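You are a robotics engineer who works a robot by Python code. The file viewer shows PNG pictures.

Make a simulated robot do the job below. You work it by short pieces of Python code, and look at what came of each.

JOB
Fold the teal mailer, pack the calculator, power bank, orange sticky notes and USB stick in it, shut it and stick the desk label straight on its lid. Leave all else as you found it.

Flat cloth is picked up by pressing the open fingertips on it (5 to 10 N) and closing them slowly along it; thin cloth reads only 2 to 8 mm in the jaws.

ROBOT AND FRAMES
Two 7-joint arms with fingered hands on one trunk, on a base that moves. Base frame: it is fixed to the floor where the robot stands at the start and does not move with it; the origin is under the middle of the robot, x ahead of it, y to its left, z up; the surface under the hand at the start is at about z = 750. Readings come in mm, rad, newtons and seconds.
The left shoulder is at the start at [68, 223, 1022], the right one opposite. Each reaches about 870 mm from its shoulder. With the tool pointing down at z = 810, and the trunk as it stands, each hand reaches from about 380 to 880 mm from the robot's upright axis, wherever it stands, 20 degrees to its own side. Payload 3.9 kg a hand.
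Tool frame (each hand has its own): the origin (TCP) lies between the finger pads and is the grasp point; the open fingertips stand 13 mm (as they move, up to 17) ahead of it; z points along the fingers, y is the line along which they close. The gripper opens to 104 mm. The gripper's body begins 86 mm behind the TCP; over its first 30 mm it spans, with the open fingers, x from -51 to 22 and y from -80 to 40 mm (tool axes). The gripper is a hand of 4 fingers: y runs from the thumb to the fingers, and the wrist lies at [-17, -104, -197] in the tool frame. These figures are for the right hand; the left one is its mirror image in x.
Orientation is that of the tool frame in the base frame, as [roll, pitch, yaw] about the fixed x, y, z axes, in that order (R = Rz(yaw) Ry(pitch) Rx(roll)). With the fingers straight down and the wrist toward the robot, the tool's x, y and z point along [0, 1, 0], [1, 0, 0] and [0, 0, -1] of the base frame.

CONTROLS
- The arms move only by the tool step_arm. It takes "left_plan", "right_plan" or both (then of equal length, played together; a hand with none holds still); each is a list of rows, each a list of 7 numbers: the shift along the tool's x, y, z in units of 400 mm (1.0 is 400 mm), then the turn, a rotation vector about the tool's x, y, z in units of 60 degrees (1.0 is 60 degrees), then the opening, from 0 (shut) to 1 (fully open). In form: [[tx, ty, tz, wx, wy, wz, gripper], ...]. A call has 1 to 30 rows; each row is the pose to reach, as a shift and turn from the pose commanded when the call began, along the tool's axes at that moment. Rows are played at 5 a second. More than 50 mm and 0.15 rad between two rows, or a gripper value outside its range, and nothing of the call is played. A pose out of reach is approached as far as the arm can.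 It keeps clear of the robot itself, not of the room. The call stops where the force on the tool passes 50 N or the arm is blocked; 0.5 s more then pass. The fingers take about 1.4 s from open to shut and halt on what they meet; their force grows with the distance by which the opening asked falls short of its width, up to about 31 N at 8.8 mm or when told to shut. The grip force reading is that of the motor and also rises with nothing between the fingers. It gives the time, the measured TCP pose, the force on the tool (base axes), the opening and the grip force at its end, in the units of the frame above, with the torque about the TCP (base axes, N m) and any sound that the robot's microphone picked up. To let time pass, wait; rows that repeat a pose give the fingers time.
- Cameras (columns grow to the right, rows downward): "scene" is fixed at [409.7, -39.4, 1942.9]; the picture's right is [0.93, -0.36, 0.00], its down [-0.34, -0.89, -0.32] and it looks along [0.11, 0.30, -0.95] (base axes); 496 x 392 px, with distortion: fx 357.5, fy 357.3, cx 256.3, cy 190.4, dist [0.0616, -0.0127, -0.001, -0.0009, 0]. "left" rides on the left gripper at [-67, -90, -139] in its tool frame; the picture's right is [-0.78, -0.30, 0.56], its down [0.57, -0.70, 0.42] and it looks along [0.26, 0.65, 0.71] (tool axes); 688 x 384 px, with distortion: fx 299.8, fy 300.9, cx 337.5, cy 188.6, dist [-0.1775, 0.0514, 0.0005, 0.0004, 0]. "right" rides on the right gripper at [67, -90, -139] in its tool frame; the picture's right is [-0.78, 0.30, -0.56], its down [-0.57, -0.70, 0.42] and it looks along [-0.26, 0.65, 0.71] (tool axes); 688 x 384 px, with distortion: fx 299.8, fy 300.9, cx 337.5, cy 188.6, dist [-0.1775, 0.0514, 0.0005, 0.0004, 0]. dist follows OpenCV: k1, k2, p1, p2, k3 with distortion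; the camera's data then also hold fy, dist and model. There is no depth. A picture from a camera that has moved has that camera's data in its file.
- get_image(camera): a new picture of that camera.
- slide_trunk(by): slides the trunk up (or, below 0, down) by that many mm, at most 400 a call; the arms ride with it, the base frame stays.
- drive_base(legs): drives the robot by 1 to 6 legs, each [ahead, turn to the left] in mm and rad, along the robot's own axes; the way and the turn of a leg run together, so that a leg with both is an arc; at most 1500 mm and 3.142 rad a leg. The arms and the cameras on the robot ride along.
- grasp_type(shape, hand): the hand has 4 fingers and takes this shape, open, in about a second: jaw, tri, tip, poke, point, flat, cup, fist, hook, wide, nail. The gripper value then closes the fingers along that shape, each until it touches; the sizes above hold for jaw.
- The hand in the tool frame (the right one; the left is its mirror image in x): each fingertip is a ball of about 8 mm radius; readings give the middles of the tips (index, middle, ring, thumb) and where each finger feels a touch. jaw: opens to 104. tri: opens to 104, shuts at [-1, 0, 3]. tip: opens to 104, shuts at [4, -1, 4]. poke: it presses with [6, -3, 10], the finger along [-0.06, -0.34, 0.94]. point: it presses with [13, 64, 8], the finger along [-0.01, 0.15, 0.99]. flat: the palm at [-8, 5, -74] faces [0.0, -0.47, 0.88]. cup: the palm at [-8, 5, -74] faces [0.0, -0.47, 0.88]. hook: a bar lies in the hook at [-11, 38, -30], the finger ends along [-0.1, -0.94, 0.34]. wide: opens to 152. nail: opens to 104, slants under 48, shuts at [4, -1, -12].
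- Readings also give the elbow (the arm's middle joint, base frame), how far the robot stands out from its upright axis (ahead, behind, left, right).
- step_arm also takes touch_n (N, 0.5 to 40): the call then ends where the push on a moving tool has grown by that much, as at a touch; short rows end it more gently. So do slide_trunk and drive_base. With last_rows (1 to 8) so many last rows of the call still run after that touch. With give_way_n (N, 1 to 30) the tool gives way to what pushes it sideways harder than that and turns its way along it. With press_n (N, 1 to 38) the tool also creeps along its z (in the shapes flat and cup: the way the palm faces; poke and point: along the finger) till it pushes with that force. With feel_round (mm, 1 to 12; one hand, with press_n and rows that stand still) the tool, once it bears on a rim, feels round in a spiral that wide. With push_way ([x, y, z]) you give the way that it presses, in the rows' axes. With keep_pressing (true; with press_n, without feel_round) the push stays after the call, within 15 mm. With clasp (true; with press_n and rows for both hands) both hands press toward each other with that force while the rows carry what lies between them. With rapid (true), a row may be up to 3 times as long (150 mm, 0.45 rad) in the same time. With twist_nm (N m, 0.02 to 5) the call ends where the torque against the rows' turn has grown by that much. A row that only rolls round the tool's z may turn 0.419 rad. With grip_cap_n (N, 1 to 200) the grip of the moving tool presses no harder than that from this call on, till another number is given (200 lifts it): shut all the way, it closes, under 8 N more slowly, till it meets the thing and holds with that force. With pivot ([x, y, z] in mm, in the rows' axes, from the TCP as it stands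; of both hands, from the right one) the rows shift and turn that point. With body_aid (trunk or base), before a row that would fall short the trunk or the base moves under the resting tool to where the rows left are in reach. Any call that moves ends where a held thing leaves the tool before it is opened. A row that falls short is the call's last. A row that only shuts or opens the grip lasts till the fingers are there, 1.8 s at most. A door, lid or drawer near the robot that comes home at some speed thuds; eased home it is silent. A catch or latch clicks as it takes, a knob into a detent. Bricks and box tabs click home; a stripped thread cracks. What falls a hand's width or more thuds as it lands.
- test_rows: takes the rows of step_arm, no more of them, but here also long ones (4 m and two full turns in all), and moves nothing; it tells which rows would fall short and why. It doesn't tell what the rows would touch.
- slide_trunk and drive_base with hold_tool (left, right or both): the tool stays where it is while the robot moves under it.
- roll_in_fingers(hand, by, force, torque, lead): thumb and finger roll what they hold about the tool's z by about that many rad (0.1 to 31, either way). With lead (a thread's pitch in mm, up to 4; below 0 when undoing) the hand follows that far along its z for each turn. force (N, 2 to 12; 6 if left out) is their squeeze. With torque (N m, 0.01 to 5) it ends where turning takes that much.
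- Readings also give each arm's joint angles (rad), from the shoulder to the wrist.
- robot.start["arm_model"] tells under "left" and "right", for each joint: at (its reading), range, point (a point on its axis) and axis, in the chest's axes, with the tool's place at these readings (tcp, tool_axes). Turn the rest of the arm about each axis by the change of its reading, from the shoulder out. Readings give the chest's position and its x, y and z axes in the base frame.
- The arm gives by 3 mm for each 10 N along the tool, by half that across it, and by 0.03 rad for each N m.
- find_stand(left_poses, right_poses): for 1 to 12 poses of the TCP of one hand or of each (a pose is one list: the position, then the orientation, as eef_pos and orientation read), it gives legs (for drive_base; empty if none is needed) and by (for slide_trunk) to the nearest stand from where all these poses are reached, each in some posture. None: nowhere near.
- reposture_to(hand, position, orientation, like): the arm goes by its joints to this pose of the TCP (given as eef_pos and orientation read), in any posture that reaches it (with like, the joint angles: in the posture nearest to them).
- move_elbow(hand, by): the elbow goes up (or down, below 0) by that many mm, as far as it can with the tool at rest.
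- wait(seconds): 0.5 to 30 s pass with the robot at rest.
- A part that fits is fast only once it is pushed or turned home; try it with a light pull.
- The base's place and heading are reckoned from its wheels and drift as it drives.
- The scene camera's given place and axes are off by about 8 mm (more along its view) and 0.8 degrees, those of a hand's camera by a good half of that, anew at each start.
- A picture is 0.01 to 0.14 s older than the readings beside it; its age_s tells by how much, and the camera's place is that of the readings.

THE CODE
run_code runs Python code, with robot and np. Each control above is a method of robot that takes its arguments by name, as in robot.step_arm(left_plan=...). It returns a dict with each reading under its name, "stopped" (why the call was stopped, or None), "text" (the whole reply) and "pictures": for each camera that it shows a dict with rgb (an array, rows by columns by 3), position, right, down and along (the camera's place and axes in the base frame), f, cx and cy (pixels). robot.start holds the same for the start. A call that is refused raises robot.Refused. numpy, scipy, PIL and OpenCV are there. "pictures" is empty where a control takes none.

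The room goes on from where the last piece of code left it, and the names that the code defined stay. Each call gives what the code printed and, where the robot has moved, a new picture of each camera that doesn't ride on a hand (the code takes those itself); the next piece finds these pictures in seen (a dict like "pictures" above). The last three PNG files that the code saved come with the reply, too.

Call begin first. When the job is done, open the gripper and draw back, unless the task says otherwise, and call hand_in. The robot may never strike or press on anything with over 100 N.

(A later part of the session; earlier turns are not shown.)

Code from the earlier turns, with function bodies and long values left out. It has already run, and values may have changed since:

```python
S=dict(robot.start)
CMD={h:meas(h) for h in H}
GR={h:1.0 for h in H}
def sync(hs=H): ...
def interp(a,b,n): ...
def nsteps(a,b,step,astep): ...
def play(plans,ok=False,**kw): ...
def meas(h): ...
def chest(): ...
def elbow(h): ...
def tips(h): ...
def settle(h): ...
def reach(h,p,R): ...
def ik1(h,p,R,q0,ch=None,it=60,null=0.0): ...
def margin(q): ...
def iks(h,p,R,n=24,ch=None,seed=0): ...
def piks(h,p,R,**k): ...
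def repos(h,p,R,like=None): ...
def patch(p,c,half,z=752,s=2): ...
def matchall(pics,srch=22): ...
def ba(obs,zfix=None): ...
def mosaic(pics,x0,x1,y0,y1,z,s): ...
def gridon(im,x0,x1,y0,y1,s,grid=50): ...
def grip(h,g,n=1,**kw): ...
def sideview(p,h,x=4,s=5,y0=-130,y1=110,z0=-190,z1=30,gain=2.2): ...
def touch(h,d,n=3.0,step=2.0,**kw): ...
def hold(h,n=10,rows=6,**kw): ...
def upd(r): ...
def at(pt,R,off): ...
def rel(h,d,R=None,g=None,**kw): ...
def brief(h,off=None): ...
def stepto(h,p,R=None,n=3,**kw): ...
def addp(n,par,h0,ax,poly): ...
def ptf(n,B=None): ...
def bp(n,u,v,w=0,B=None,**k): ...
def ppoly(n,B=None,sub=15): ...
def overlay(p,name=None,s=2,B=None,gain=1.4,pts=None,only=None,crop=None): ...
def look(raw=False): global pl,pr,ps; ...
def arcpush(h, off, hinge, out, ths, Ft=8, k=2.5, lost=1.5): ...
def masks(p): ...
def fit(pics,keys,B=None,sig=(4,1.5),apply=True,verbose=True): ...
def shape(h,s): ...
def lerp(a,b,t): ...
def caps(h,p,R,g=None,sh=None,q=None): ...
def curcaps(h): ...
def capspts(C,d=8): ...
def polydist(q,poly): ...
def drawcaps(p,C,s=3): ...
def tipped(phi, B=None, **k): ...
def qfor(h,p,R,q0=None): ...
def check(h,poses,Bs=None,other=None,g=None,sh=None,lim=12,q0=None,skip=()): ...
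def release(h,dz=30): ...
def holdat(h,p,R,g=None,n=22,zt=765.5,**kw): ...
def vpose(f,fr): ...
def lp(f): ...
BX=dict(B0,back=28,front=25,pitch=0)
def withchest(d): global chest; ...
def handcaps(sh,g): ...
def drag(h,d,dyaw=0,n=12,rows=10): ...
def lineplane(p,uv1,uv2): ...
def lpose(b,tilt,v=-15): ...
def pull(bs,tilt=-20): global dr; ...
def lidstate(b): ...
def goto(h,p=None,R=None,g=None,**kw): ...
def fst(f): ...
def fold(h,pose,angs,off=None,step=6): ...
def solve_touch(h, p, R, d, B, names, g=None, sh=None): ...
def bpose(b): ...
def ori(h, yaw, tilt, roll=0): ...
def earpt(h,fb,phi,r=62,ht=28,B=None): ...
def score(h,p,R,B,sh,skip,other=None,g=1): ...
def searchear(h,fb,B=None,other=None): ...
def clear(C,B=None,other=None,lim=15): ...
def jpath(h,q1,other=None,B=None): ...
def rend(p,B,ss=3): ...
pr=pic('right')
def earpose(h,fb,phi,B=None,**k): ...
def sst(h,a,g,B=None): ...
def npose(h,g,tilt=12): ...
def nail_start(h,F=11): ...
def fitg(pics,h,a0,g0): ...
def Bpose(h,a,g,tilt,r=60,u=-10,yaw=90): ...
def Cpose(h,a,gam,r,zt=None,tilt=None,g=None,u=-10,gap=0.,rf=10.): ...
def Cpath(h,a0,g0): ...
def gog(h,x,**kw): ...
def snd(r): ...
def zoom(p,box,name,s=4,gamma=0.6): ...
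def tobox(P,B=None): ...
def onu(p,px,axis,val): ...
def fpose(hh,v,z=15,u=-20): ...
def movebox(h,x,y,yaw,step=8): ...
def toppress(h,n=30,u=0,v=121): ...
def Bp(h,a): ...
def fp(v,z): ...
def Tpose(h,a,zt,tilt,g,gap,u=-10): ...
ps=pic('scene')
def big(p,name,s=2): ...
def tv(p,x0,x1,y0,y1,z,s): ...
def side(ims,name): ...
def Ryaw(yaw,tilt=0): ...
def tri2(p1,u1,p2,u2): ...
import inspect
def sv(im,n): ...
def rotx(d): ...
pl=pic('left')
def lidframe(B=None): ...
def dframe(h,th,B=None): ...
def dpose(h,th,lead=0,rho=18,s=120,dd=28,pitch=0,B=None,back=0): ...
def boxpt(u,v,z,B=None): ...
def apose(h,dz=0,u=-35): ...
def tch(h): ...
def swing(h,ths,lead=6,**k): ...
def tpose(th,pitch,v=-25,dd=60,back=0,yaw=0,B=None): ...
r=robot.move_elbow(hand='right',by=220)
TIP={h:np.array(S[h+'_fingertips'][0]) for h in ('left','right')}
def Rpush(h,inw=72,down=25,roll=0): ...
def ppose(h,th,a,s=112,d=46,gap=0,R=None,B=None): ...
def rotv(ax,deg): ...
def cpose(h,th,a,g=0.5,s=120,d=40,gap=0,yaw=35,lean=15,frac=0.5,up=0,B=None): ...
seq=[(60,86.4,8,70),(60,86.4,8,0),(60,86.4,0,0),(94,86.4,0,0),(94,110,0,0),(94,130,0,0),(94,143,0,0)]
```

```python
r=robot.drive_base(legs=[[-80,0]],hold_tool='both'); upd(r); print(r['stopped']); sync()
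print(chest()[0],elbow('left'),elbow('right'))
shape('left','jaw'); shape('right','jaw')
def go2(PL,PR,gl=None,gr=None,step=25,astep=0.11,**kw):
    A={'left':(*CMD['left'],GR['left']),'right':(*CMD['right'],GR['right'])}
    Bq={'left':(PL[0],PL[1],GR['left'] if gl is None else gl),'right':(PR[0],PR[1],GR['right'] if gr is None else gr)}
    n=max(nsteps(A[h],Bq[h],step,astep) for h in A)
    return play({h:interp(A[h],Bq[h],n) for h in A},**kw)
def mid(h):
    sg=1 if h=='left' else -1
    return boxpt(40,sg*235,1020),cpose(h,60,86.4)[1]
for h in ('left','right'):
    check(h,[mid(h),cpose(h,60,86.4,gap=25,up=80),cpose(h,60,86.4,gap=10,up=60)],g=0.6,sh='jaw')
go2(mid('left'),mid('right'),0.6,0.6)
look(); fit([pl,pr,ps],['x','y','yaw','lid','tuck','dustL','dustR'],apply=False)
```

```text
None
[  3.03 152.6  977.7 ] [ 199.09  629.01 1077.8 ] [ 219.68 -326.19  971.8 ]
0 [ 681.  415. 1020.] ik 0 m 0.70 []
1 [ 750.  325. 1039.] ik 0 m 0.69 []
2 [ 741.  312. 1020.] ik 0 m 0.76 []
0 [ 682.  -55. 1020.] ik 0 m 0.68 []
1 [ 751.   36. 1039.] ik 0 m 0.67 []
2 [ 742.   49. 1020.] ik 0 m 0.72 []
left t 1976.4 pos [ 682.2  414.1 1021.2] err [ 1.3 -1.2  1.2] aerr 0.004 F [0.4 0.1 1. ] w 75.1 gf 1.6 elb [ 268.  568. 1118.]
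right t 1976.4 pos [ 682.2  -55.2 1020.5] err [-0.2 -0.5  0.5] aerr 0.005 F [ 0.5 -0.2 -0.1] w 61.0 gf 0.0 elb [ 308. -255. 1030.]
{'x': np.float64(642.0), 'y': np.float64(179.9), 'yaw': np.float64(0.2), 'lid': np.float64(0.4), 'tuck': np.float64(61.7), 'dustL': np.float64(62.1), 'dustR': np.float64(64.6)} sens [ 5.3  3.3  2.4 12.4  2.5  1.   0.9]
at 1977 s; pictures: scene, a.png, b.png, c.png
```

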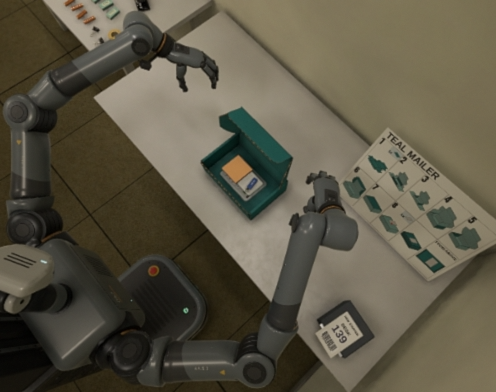

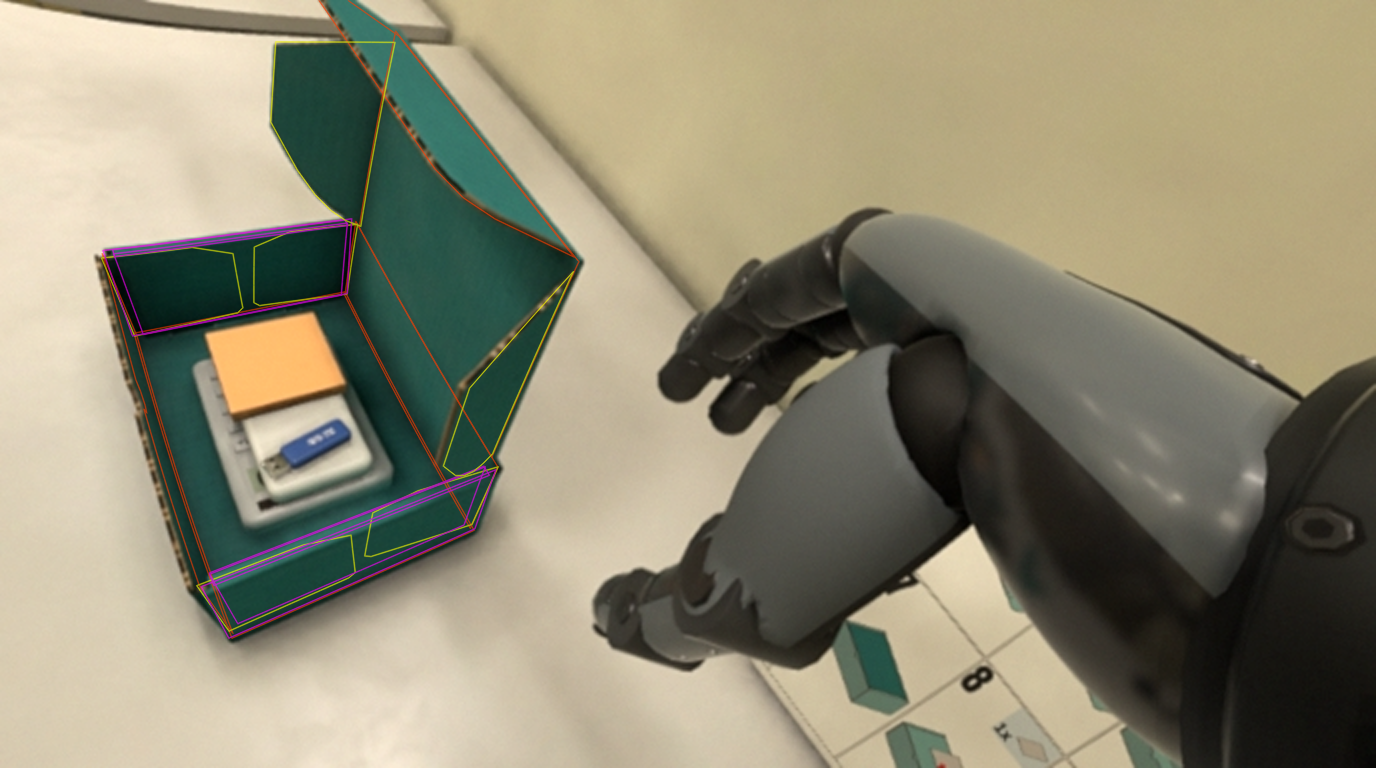

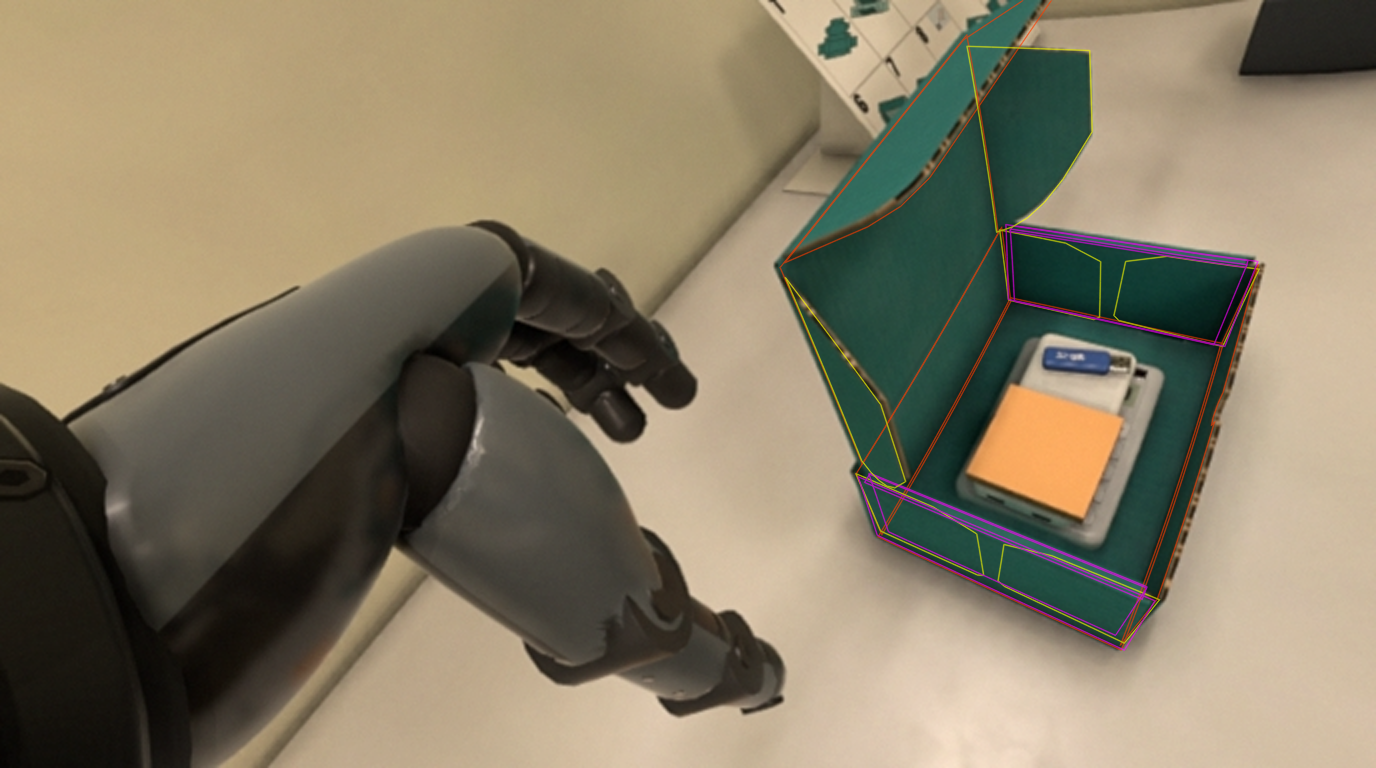

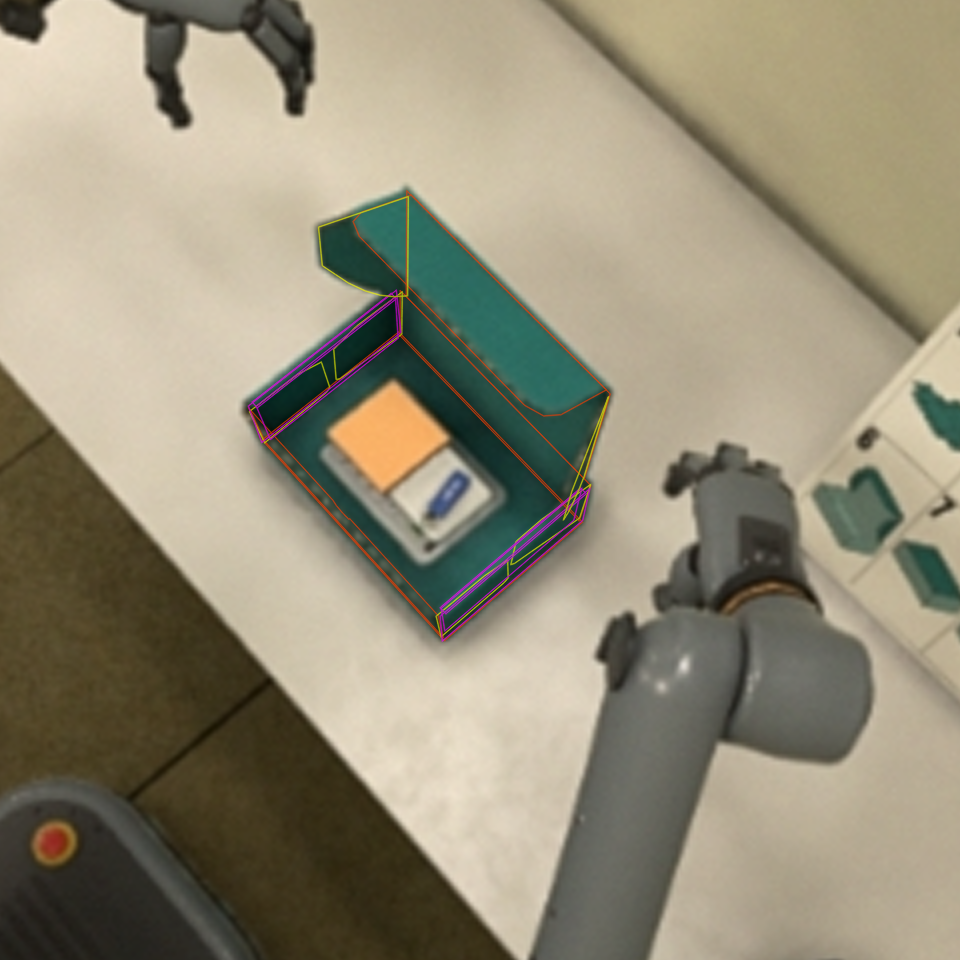

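```python
fit([pl,pr,ps],['x','y','yaw','lid','tuck','dustL','dustR'])
def cboth(*a,g=0.52,step=8,astep=0.06,**k):
    return go2(cpose('left',*a,g=g,**k),cpose('right',*a,g=g,**k),g,g,step=step,astep=astep)
cboth(60,86.4,gap=20,up=70,step=25)
cboth(60,86.4,gap=12,up=0,step=12)
print(tips('left')[[0,3]],tips('right')[[0,3]])
cboth(62,86.4,gap=0,step=5)
for t in [72,84,95]:
    cboth(t,86.4,step=4); print(tch('left'),tch('right'))
BX['dustL']=BX['dustR']=95
look(); fit([pl,pr,ps],['x','y','yaw','lid','dustL','dustR'],apply=False)
```

```text
{'x': np.float64(642.0), 'y': np.float64(179.9), 'yaw': np.float64(0.2), 'lid': np.float64(0.4), 'tuck': np.float64(61.7), 'dustL': np.float64(62.1), 'dustR': np.float64(64.6)} sens [ 5.3  3.3  2.4 12.4  2.5  1.   0.9]
left t 1978.2 pos [ 747.9  319.2 1032.9] err [ 0.  -0.8  3.2] aerr 0.005 F [ 0.2  0.7 -0.2] w 54.1 gf 0.0 elb [ 338.  462. 1118.]
right t 1978.2 pos [ 748.6   38.9 1029.1] err [-0.1 -1.5 -0.7] aerr 0.006 F [-0.5  0.4  0. ] w 54.5 gf 0.2 elb [ 365. -157. 1053.]
left t 1979.9 pos [739.1 312.4 960.1] err [-0.3 -0.7 -0. ] aerr 0.004 F [-0.2  0.2 -0.1] w 54.9 gf 0.0 elb [ 327.  507. 1098.]
right t 1979.9 pos [740.9  46.9 961.3] err [ 0.7 -0.4  1.1] aerr 0.005 F [-0.1 -1.2  0.1] w 54.5 gf 0.1 elb [ 353. -189. 1017.]
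[[762.62 283.9  962.12]
 [709.07 331.84 952.65]] [[762.91  74.71 964.32]
 [711.73  27.87 954.03]]
left t 1981.0 pos [734.  300.9 961. ] err [ 1.4 -0.7  0.5] aerr 0.003 F [ 0.3 -0.1  0.2] w 54.9 gf 0.1 elb [ 323.  506. 1104.]
right t 1981.0 pos [733.   58.4 961. ] err [-0.4 -0.4  0.4] aerr 0.007 F [-0.4 -0.8  1.1] w 54.5 gf 0.0 elb [ 355. -195. 1011.]
left t 1982.6 pos [729.7 294.6 963.4] err [ 1.1 -1.1  2.6] aerr 0.005 F [-0.4  0.8 -0.3] w 53.0 gf 0.1 elb [ 318.  509. 1105.]
right t 1982.6 pos [728.4  64.4 959.8] err [-0.9 -0.2 -1. ] aerr 0.007 F [ 0.1  0.2 -0.8] w 53.8 gf 0.1 elb [ 353. -193. 1013.]
['left_touch: [-, -, -, [-7.2, -33.1, 3.9]]'] ['right_touch: [-, -, -, [7.5, -32.5, 4.6]]']
left t 1983.7 pos [725.4 286.4 963.5] err [ 0.3 -1.5  2.5] aerr 0.004 F [ 0.4  1.4 -0.3] w 54.7 gf 0.0 elb [ 319.  511. 1108.]
right t 1983.7 pos [724.4  72.4 960.5] err [-1.4 -0.  -0.6] aerr 0.007 F [ 0.7 -1.2 -0.3] w 54.3 gf 0.1 elb [ 353. -192. 1015.]
['left_touch: [-, -, -, [-6.7, -33.1, 5.1]]'] ['right_touch: [-, -, -, [6.0, -32.6, 5.2]]']
left t 1984.4 pos [722.7 279.5 963.8] err [-0.8 -0.8  2.7] aerr 0.004 F [-0.6  2.3  0.9] w 54.4 gf 0.1 elb [ 317.  511. 1106.]
right t 1984.4 pos [723.4  79.2 962.4] err [-0.7 -0.9  1.2] aerr 0.008 F [ 0.4 -2.4 -1.4] w 54.2 gf 0.0 elb [ 357. -189. 1015.]
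['left_touch: [-, -, -, [-4.4, -31.1, 4.7]]'] ['right_touch: [-, -, -, [4.9, -32.1, 5.2]]']
{'x': np.float64(642.0), 'y': np.float64(180.1), 'yaw': np.float64(0.3), 'lid': np.float64(2.7), 'dustL': np.float64(92.9), 'dustR': np.float64(96.6)} sens [ 8.4  3.7  3.3 17.9  1.8  1.7]
at 1984 s; pictures: scene, a.png, b.png, c.png
```

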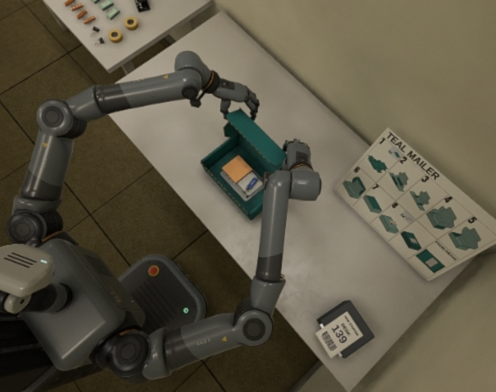

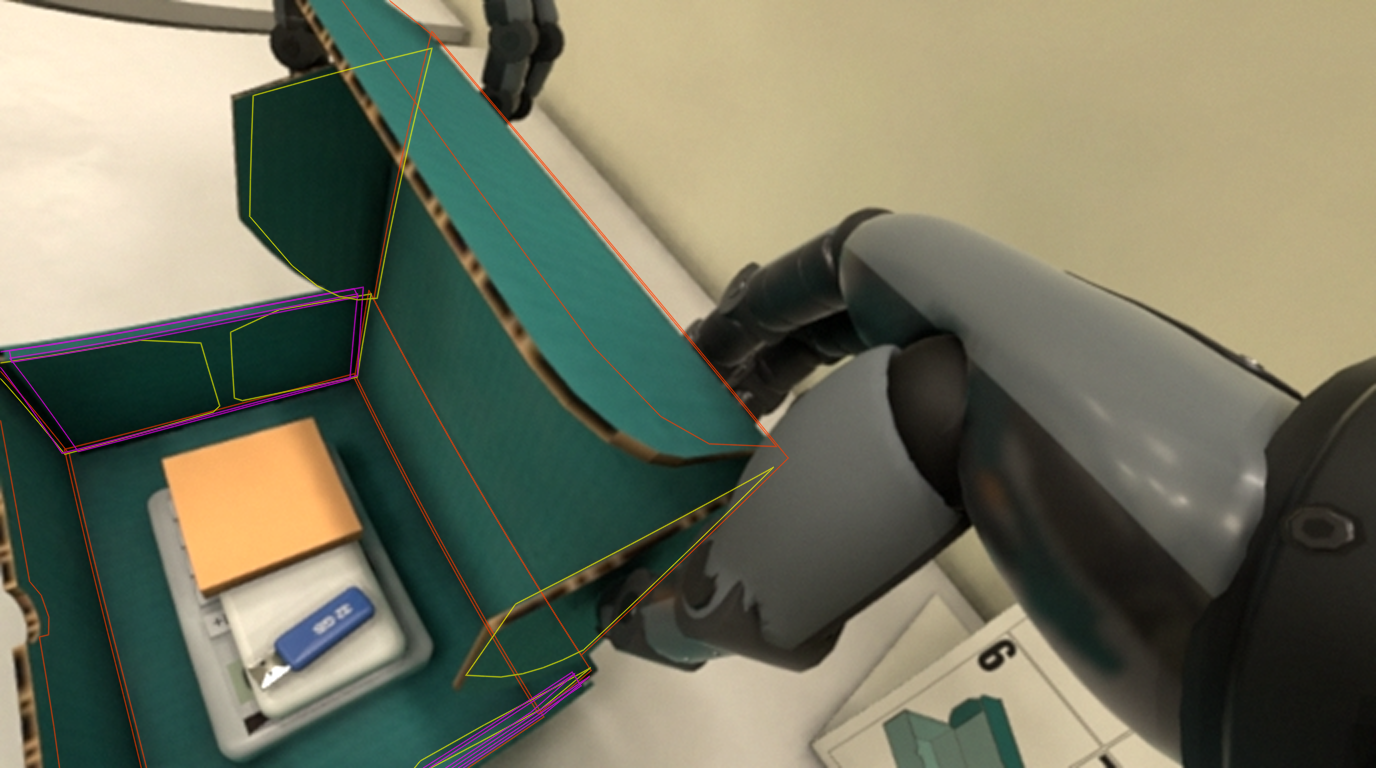

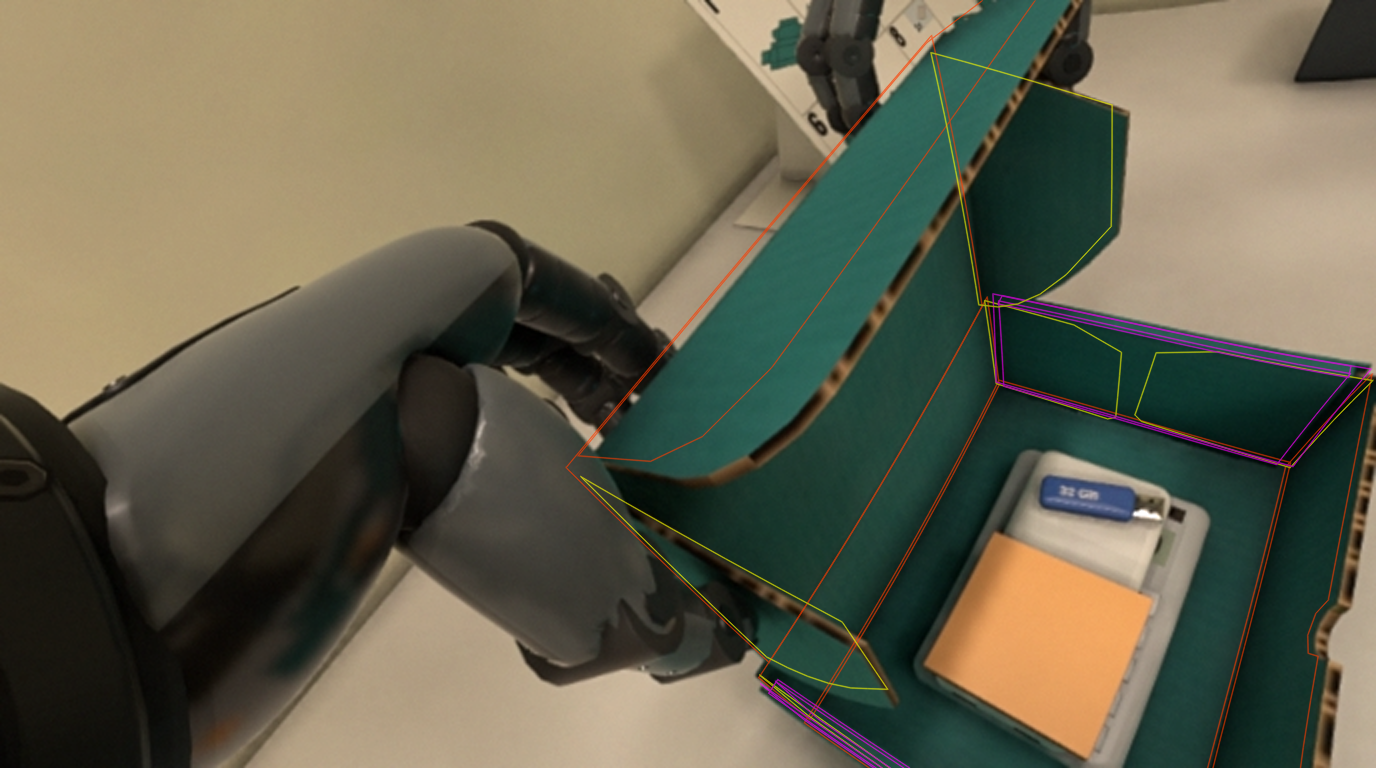

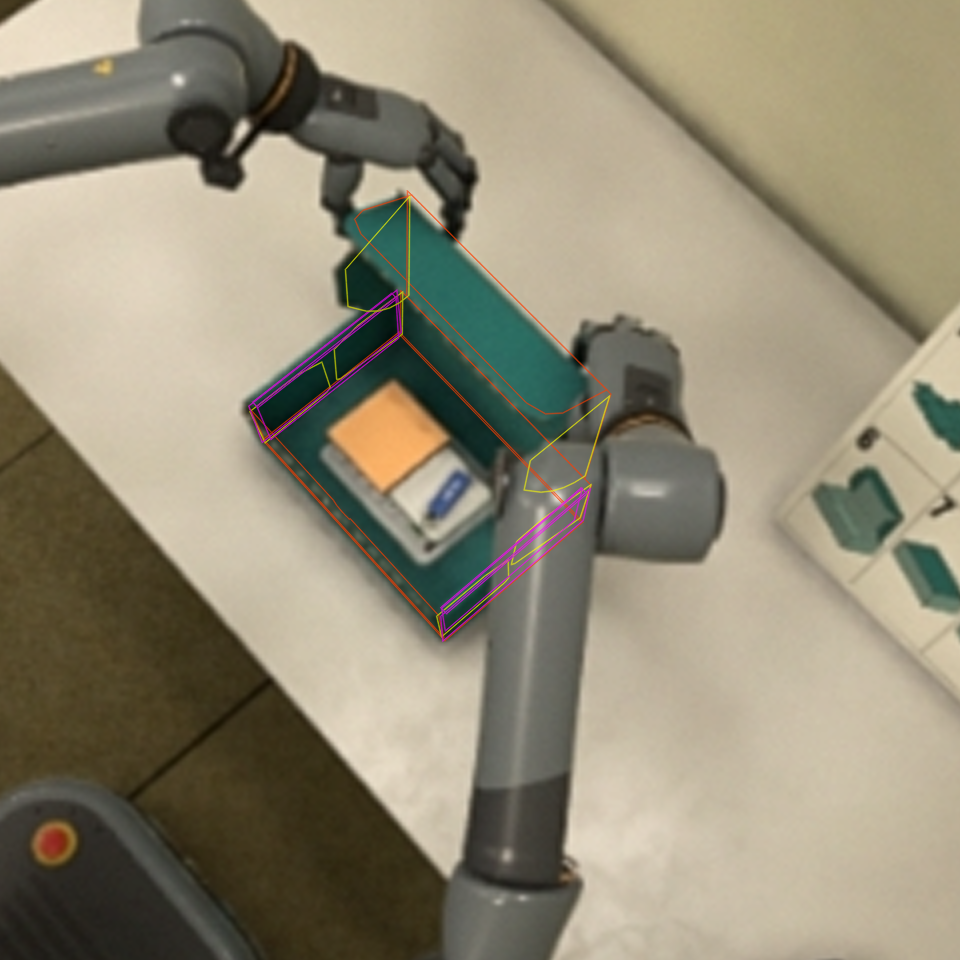

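```python
for a in [88,96,106,116]:
    cboth(97,a,step=5); print(tch('left'),tch('right'))
BX['dustL']=BX['dustR']=97; BX['lid']=118-BX['back']
look(); fit([pl,pr,ps],['x','y','yaw','back','lid','tuck','dustL','dustR']); look()
```

```text
left t 1985.1 pos [719.2 278.7 961.6] err [-0.7 -0.2  1.1] aerr 0.003 F [ 1.1  2.6 -0.6] w 54.4 gf 0.0 elb [ 315.  519. 1115.]
right t 1985.1 pos [720.1  81.9 961.1] err [-0.4  0.4  0.5] aerr 0.005 F [ 0.3 -2.4 -1.2] w 53.8 gf 0.0 elb [ 353. -195. 1013.]
['left_touch: [-, -, -, [-4.5, -30.6, 4.1]]'] ['right_touch: [-, -, -, [5.0, -30.7, 4.1]]']
left t 1986.3 pos [703.7 278.7 957.5] err [ 0.9 -0.   1.4] aerr 0.004 F [ 0.3  2.3 -0.7] w 54.4 gf 0.1 elb [ 298.  539. 1115.]
right t 1986.3 pos [702.7  81.4 958.2] err [-0.7 -0.   2.1] aerr 0.005 F [ 0.2 -1.4  0.3] w 52.7 gf 0.0 elb [ 335. -220. 1002.]
['left_touch: [-, -, -, [-5.8, -31.5, 5.1]]'] ['right_touch: [-, -, -, [4.7, -30.1, 4.8]]']
left t 1987.8 pos [683.1 277.4 949.5] err [ 0.4 -1.3  2.2] aerr 0.008 F [0.1 2.2 0.8] w 54.4 gf 0.0 elb [ 275.  563. 1122.]
right t 1987.8 pos [682.9  80.9 948.9] err [-0.4 -0.5  1.5] aerr 0.005 F [-0.  -1.3  0.8] w 47.7 gf 3.5 elb [ 324. -248.  991.]
['left_touch: [-, -, -, [-4.9, -30.9, 5.3]]'] ['right_touch: [[13.2, 28.0, 5.0], -, -, [4.1, -25.0, 5.3]]']
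left t 1989.2 pos [664.9 277.7 937.3] err [ 0.2 -0.9  2. ] aerr 0.004 F [-0.5  0.9 -0.6] w 54.3 gf 0.2 elb [ 247.  575. 1130.]
right t 1989.2 pos [664.   79.9 936.7] err [-1.2 -1.4  1.3] aerr 0.005 F [ 1.5 -1.1  1.6] w 47.4 gf 0.3 elb [ 301. -267.  981.]
['left_touch: [-, -, -, [-5.8, -30.9, 4.7]]'] ['right_touch: [[13.1, 28.3, 5.6], -, -, [5.1, -28.2, 5.3]]']
{'x': np.float64(642.4), 'y': np.float64(180.1), 'yaw': np.float64(-0.2), 'back': np.float64(92.6), 'lid': np.float64(18.4), 'tuck': np.float64(63.3), 'dustL': np.float64(98.3), 'dustR': np.float64(100.5)} sens [ 5.4  3.6  2.8 22.  17.7  1.9  1.7  1.7]
at 1989 s; pictures: scene, a.png, b.png, c.png
```

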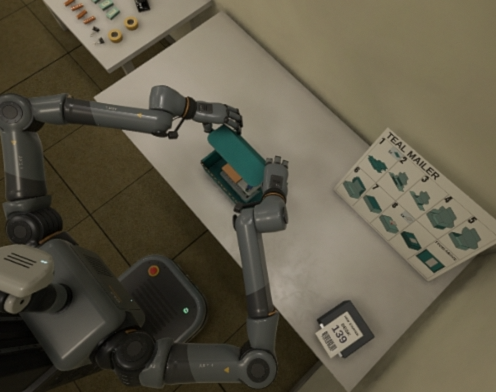

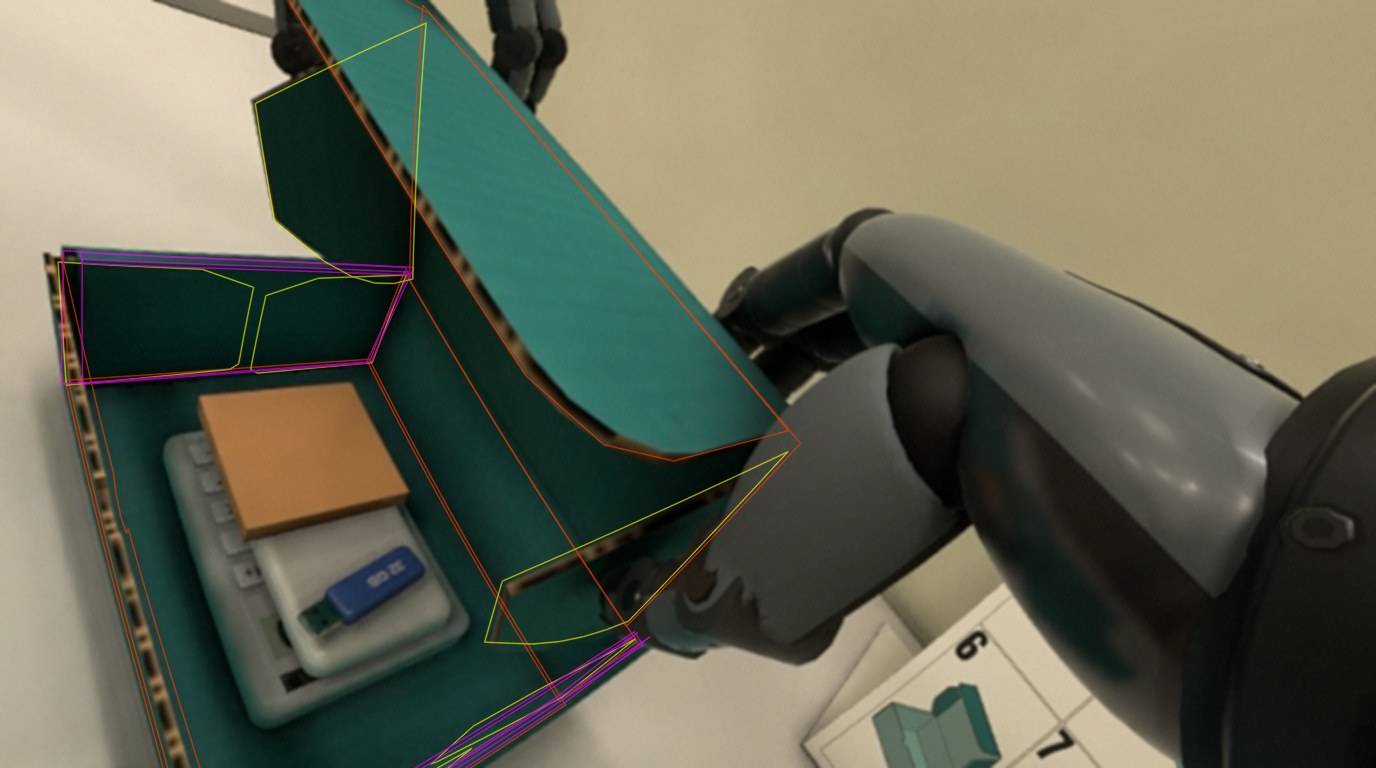

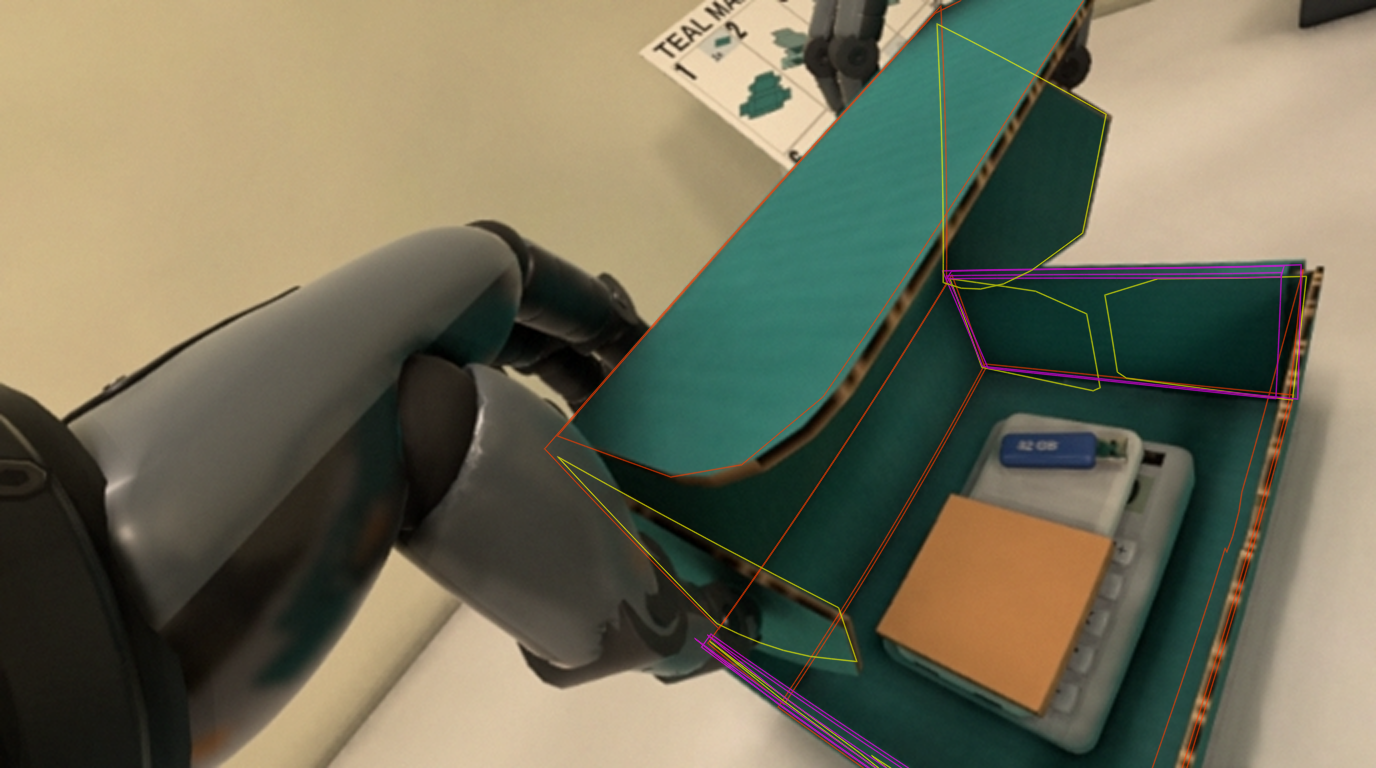

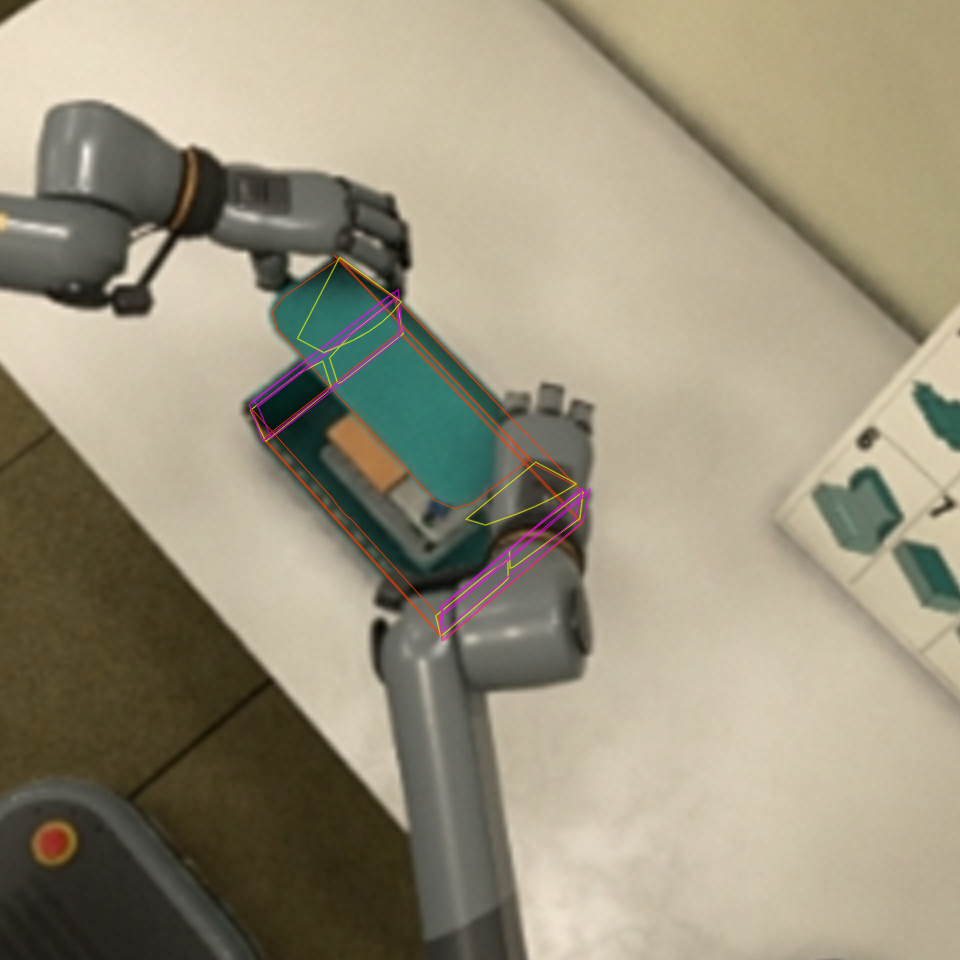

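```python
BX['back']=91.5; BX['lid']=20
for a in [120,128,136,143]:
    cboth(96,a,step=5); print(tch('left'),tch('right'))
BX['lid']=143-BX['back']
look(); fit([pl,pr,ps],['x','y','yaw','back','lid','tuck','dustL','dustR']); look()
```

```text
left t 1990.5 pos [651.8 278.1 934. ] err [ 0.3 -1.4  4. ] aerr 0.005 F [-0.4  1.3  0.7] w 55.8 gf 0.0 elb [ 238.  585. 1128.]
right t 1990.5 pos [649.7  81.6 931.5] err [-1.1  1.   1.6] aerr 0.008 F [ 1.2 -1.1  1.2] w 47.5 gf 0.7 elb [ 292. -279.  975.]
['left_touch: [-, -, -, [-5.9, -30.0, 4.5]]'] ['right_touch: [[13.0, 28.0, 5.9], -, -, [4.6, -28.8, 4.6]]']
left t 1991.8 pos [639.8 277.6 919.4] err [ 0.2 -1.9  1.9] aerr 0.003 F [ 0.4  2.6 -0.6] w 53.6 gf 0.0 elb [ 229.  600. 1120.]
right t 1991.8 pos [638.4  80.2 919.6] err [-0.7 -0.5  2.1] aerr 0.006 F [ 0.5 -0.9  2.7] w 47.7 gf 0.7 elb [ 277. -292.  972.]
['left_touch: [-, -, -, [-5.2, -31.2, 4.3]]'] ['right_touch: [[13.2, 28.4, 6.3], -, -, [5.8, -28.4, 4.9]]']
left t 1993.8 pos [630.8 278.8 905.6] err [ 0.9 -0.8  2. ] aerr 0.006 F [0.4 0.9 1.9] w 45.9 gf 0.8 elb [ 218.  616. 1087.]
right t 1993.8 pos [629.3  81.5 905.3] err [-0.1  0.7  1.7] aerr 0.003 F [ 0.2 -1.   1.1] w 47.8 gf 0.5 elb [ 266. -298.  954.]
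['left_touch: [[-12.4, 27.0, 7.5], -, -, [-5.3, -28.6, 4.2]]'] ['right_touch: [[12.0, 26.8, 7.2], -, -, [5.4, -29.3, 4.6]]']
left t 1994.8 pos [623.3 279.3 890.8] err [ 0.2 -0.2  0.2] aerr 0.006 F [0.2 1.6 0.6] w 46.9 gf 0.6 elb [ 214.  626. 1058.]
right t 1994.8 pos [620.5  79.9 892.3] err [-2.1 -0.9  1.8] aerr 0.005 F [-0.3 -2.1  1.7] w 47.5 gf 0.5 elb [ 253. -302.  942.]
['left_touch: [[-12.6, 26.6, 7.5], -, -, [-4.6, -29.1, 3.4]]'] ['right_touch: [[11.8, 25.7, 6.6], -, -, [4.4, -29.4, 4.3]]']
{'x': np.float64(638.3), 'y': np.float64(178.8), 'yaw': np.float64(-0.4), 'back': np.float64(93.6), 'lid': np.float64(46.9), 'tuck': np.float64(61.4), 'dustL': np.float64(98.3), 'dustR': np.float64(100.5)} sens [ 6.6  3.   2.6 27.7 24.4  4.5  0.   0. ]
at 1995 s; pictures: scene, a.png, b.png, c.png
```

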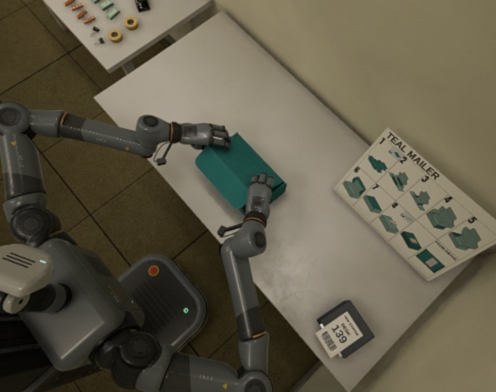

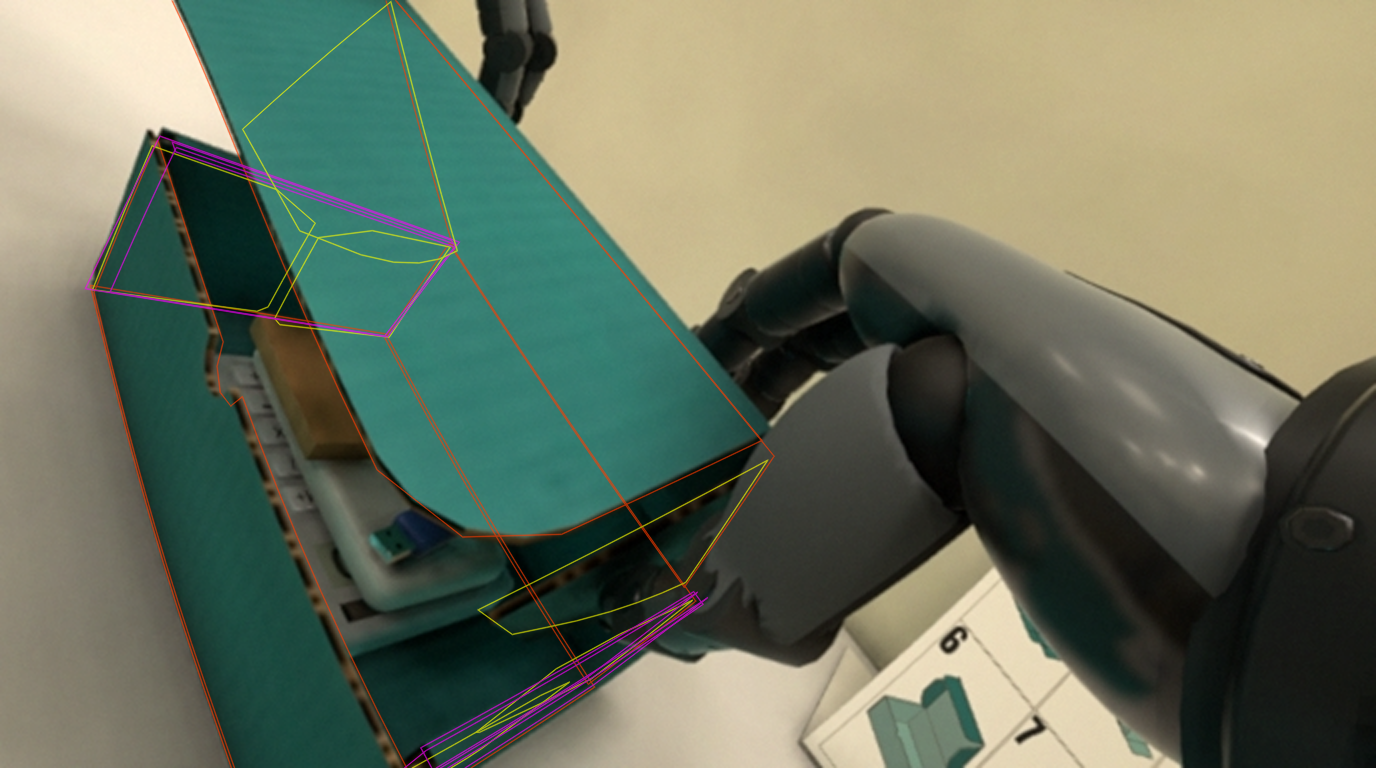

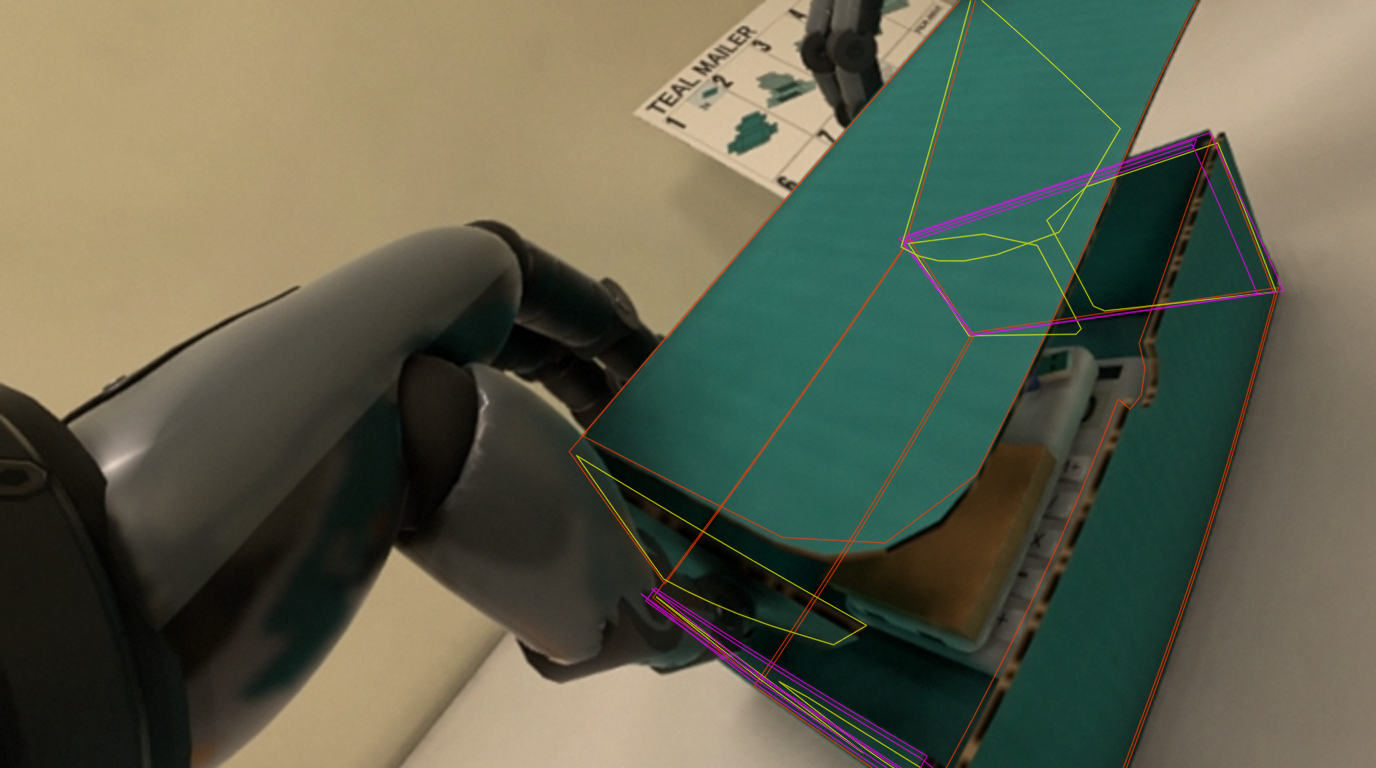

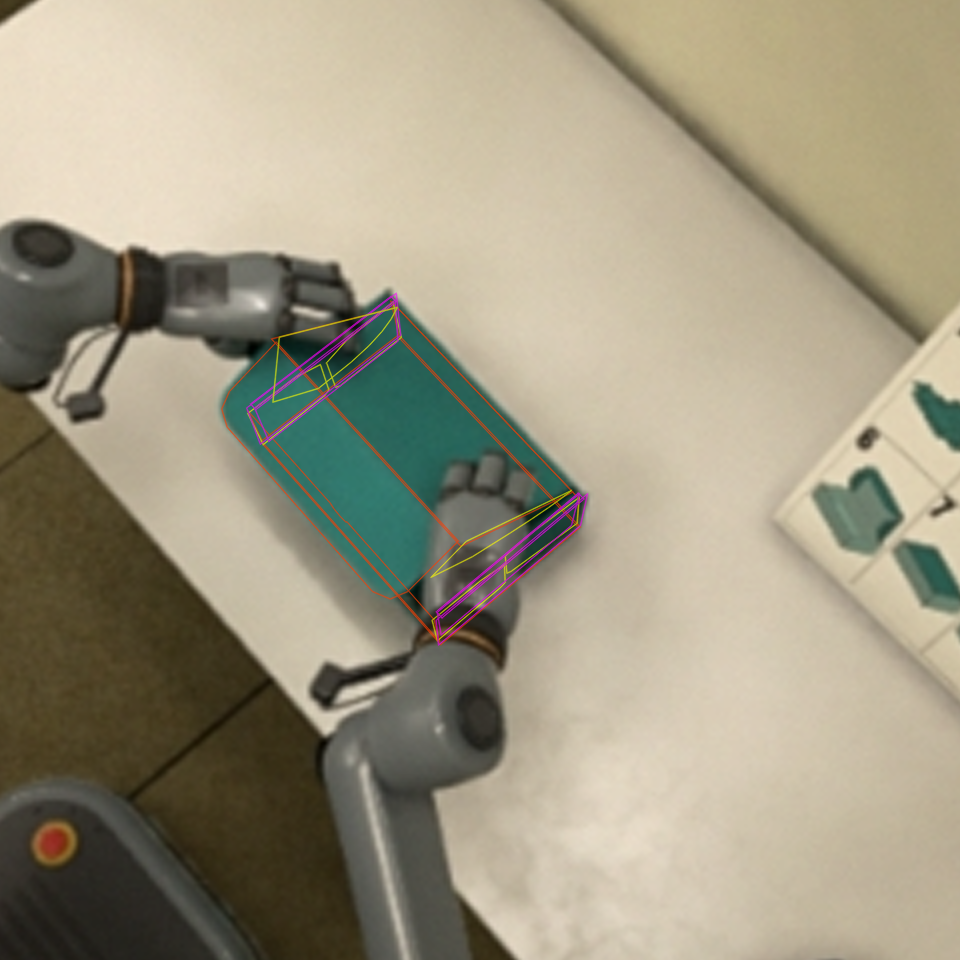

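```python
PL0,PR0=CMD['left'],CMD['right']
def off(h,dy,dn):
    p,R=PL0 if h=='left' else PR0; sg=1 if h=='left' else -1
    H,es,ey,nin=lidframe()
    return p+sg*dy*ey-dn*nin,R
go2(off('left',14,0),off('right',14,0),step=4); print(tch('left'),tch('right'))
for dn in [8,16,26,38]:
    go2(off('left',14,dn),off('right',14,dn),step=4); print(dn,tch('left'),tch('right'))
look(); fit([pl,pr,ps],['back','lid','tuck']); look()
```

```text
STOPPED: stopped in row 4 (right hand): the held thing left the tool; the commanded pose is now the measured one
left t 1996.4 pos [624.5 291.8 891.1] err [0. 0. 0.] aerr 0.000 F [ 0.7  0.5 -0.4] w 52.8 gf 0.1 elb [ 209.  630. 1056.]
right t 1996.4 pos [621.8  67.3 890.6] err [0. 0. 0.] aerr 0.000 F [ 0.2 -0.1  0.4] w 52.9 gf 0.1 elb [ 245. -311.  946.]
Traceback (most recent call last):
  File "code223", line 6, in <module>
    go2(off('left',14,0),off('right',14,0),step=4); print(tch('left'),tch('right'))
    ~~~^^^^^^^^^^^^^^^^^^^^^^^^^^^^^^^^^^^^^^^^^^^
  File "code219", line 8, in go2
    return play({h:interp(A[h],Bq[h],n) for h in A},**kw)
  File "code8", line 12, in play
    if r['stopped'] and not ok and 'touch_n' not in kw: raise Halt(r['stopped'])
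                                                        ^^^^^^^^^^^^^^^^^^^^^^^^
Halt: stopped in row 4 (right hand): the held thing left the tool; the commanded pose is now the measured one
at 1996 s; pictures: scene
```

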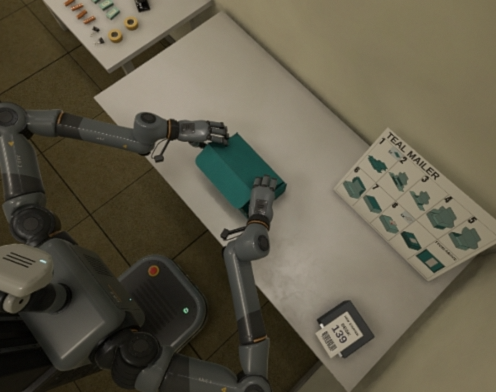

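```python
print(tch('left'),tch('right'))
for dn in [8,16,26,38]:
    go2(off('left',14,dn),off('right',14,dn),step=4,ok=True); print(dn,tch('left'),tch('right'))
look(); fit([pl,pr,ps],['back','lid','tuck']); look()
```

```text
['left_touch: [[-12.8, 29.8, 5.8], -, -, -]'] []
left t 1997.5 pos [627.6 291.8 897.5] err [-0.6 -1.7  0.8] aerr 0.002 F [0.5 0.2 0.5] w 53.8 gf 0.1 elb [ 208.  630. 1064.]
right t 1997.5 pos [626.9  67.7 898.7] err [-0.6  1.   2. ] aerr 0.005 F [-0.4 -0.6 -0.7] w 53.8 gf 0.1 elb [ 246. -308.  948.]
8 ['left_touch: [[-13.1, 29.5, 6.9], -, -, -]'] []
left t 1998.8 pos [631.4 292.3 904. ] err [-1.9 -1.2  1.1] aerr 0.006 F [0.5 0.3 0.3] w 53.6 gf 0.1 elb [ 213.  626. 1069.]
right t 1998.8 pos [632.9  66.8 904.8] err [0.3 0.1 1.9] aerr 0.005 F [ 0.4 -1.  -0.4] w 53.8 gf 0.0 elb [ 250. -305.  950.]
16 [] []
left t 1999.9 pos [637.9 291.9 910.7] err [-1.8 -1.5  0.1] aerr 0.003 F [0.7 0.3 0.4] w 53.6 gf 0.1 elb [ 214.  623. 1077.]
right t 1999.9 pos [639.3  67.8 913.4] err [0.4 1.2 2.8] aerr 0.005 F [0.4 0.4 0.3] w 53.8 gf 0.1 elb [ 258. -303.  953.]
26 [] []
left t 2000.9 pos [647.2 291.4 921. ] err [-0.1 -2.   1.1] aerr 0.004 F [-0.3 -0.6  0.4] w 53.6 gf 0.0 elb [ 219.  617. 1086.]
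right t 2000.9 pos [647.3  69.  923.2] err [0.7 2.4 3.3] aerr 0.006 F [ 0.3 -1.1 -0.1] w 53.8 gf 0.0 elb [ 265. -297.  959.]
38 [] []
{'back': np.float64(89.8), 'lid': np.float64(38.4), 'tuck': np.float64(68.7)} sens [24.8 21.7  3.6]
at 2001 s; pictures: scene, a.png, b.png, c.png
```

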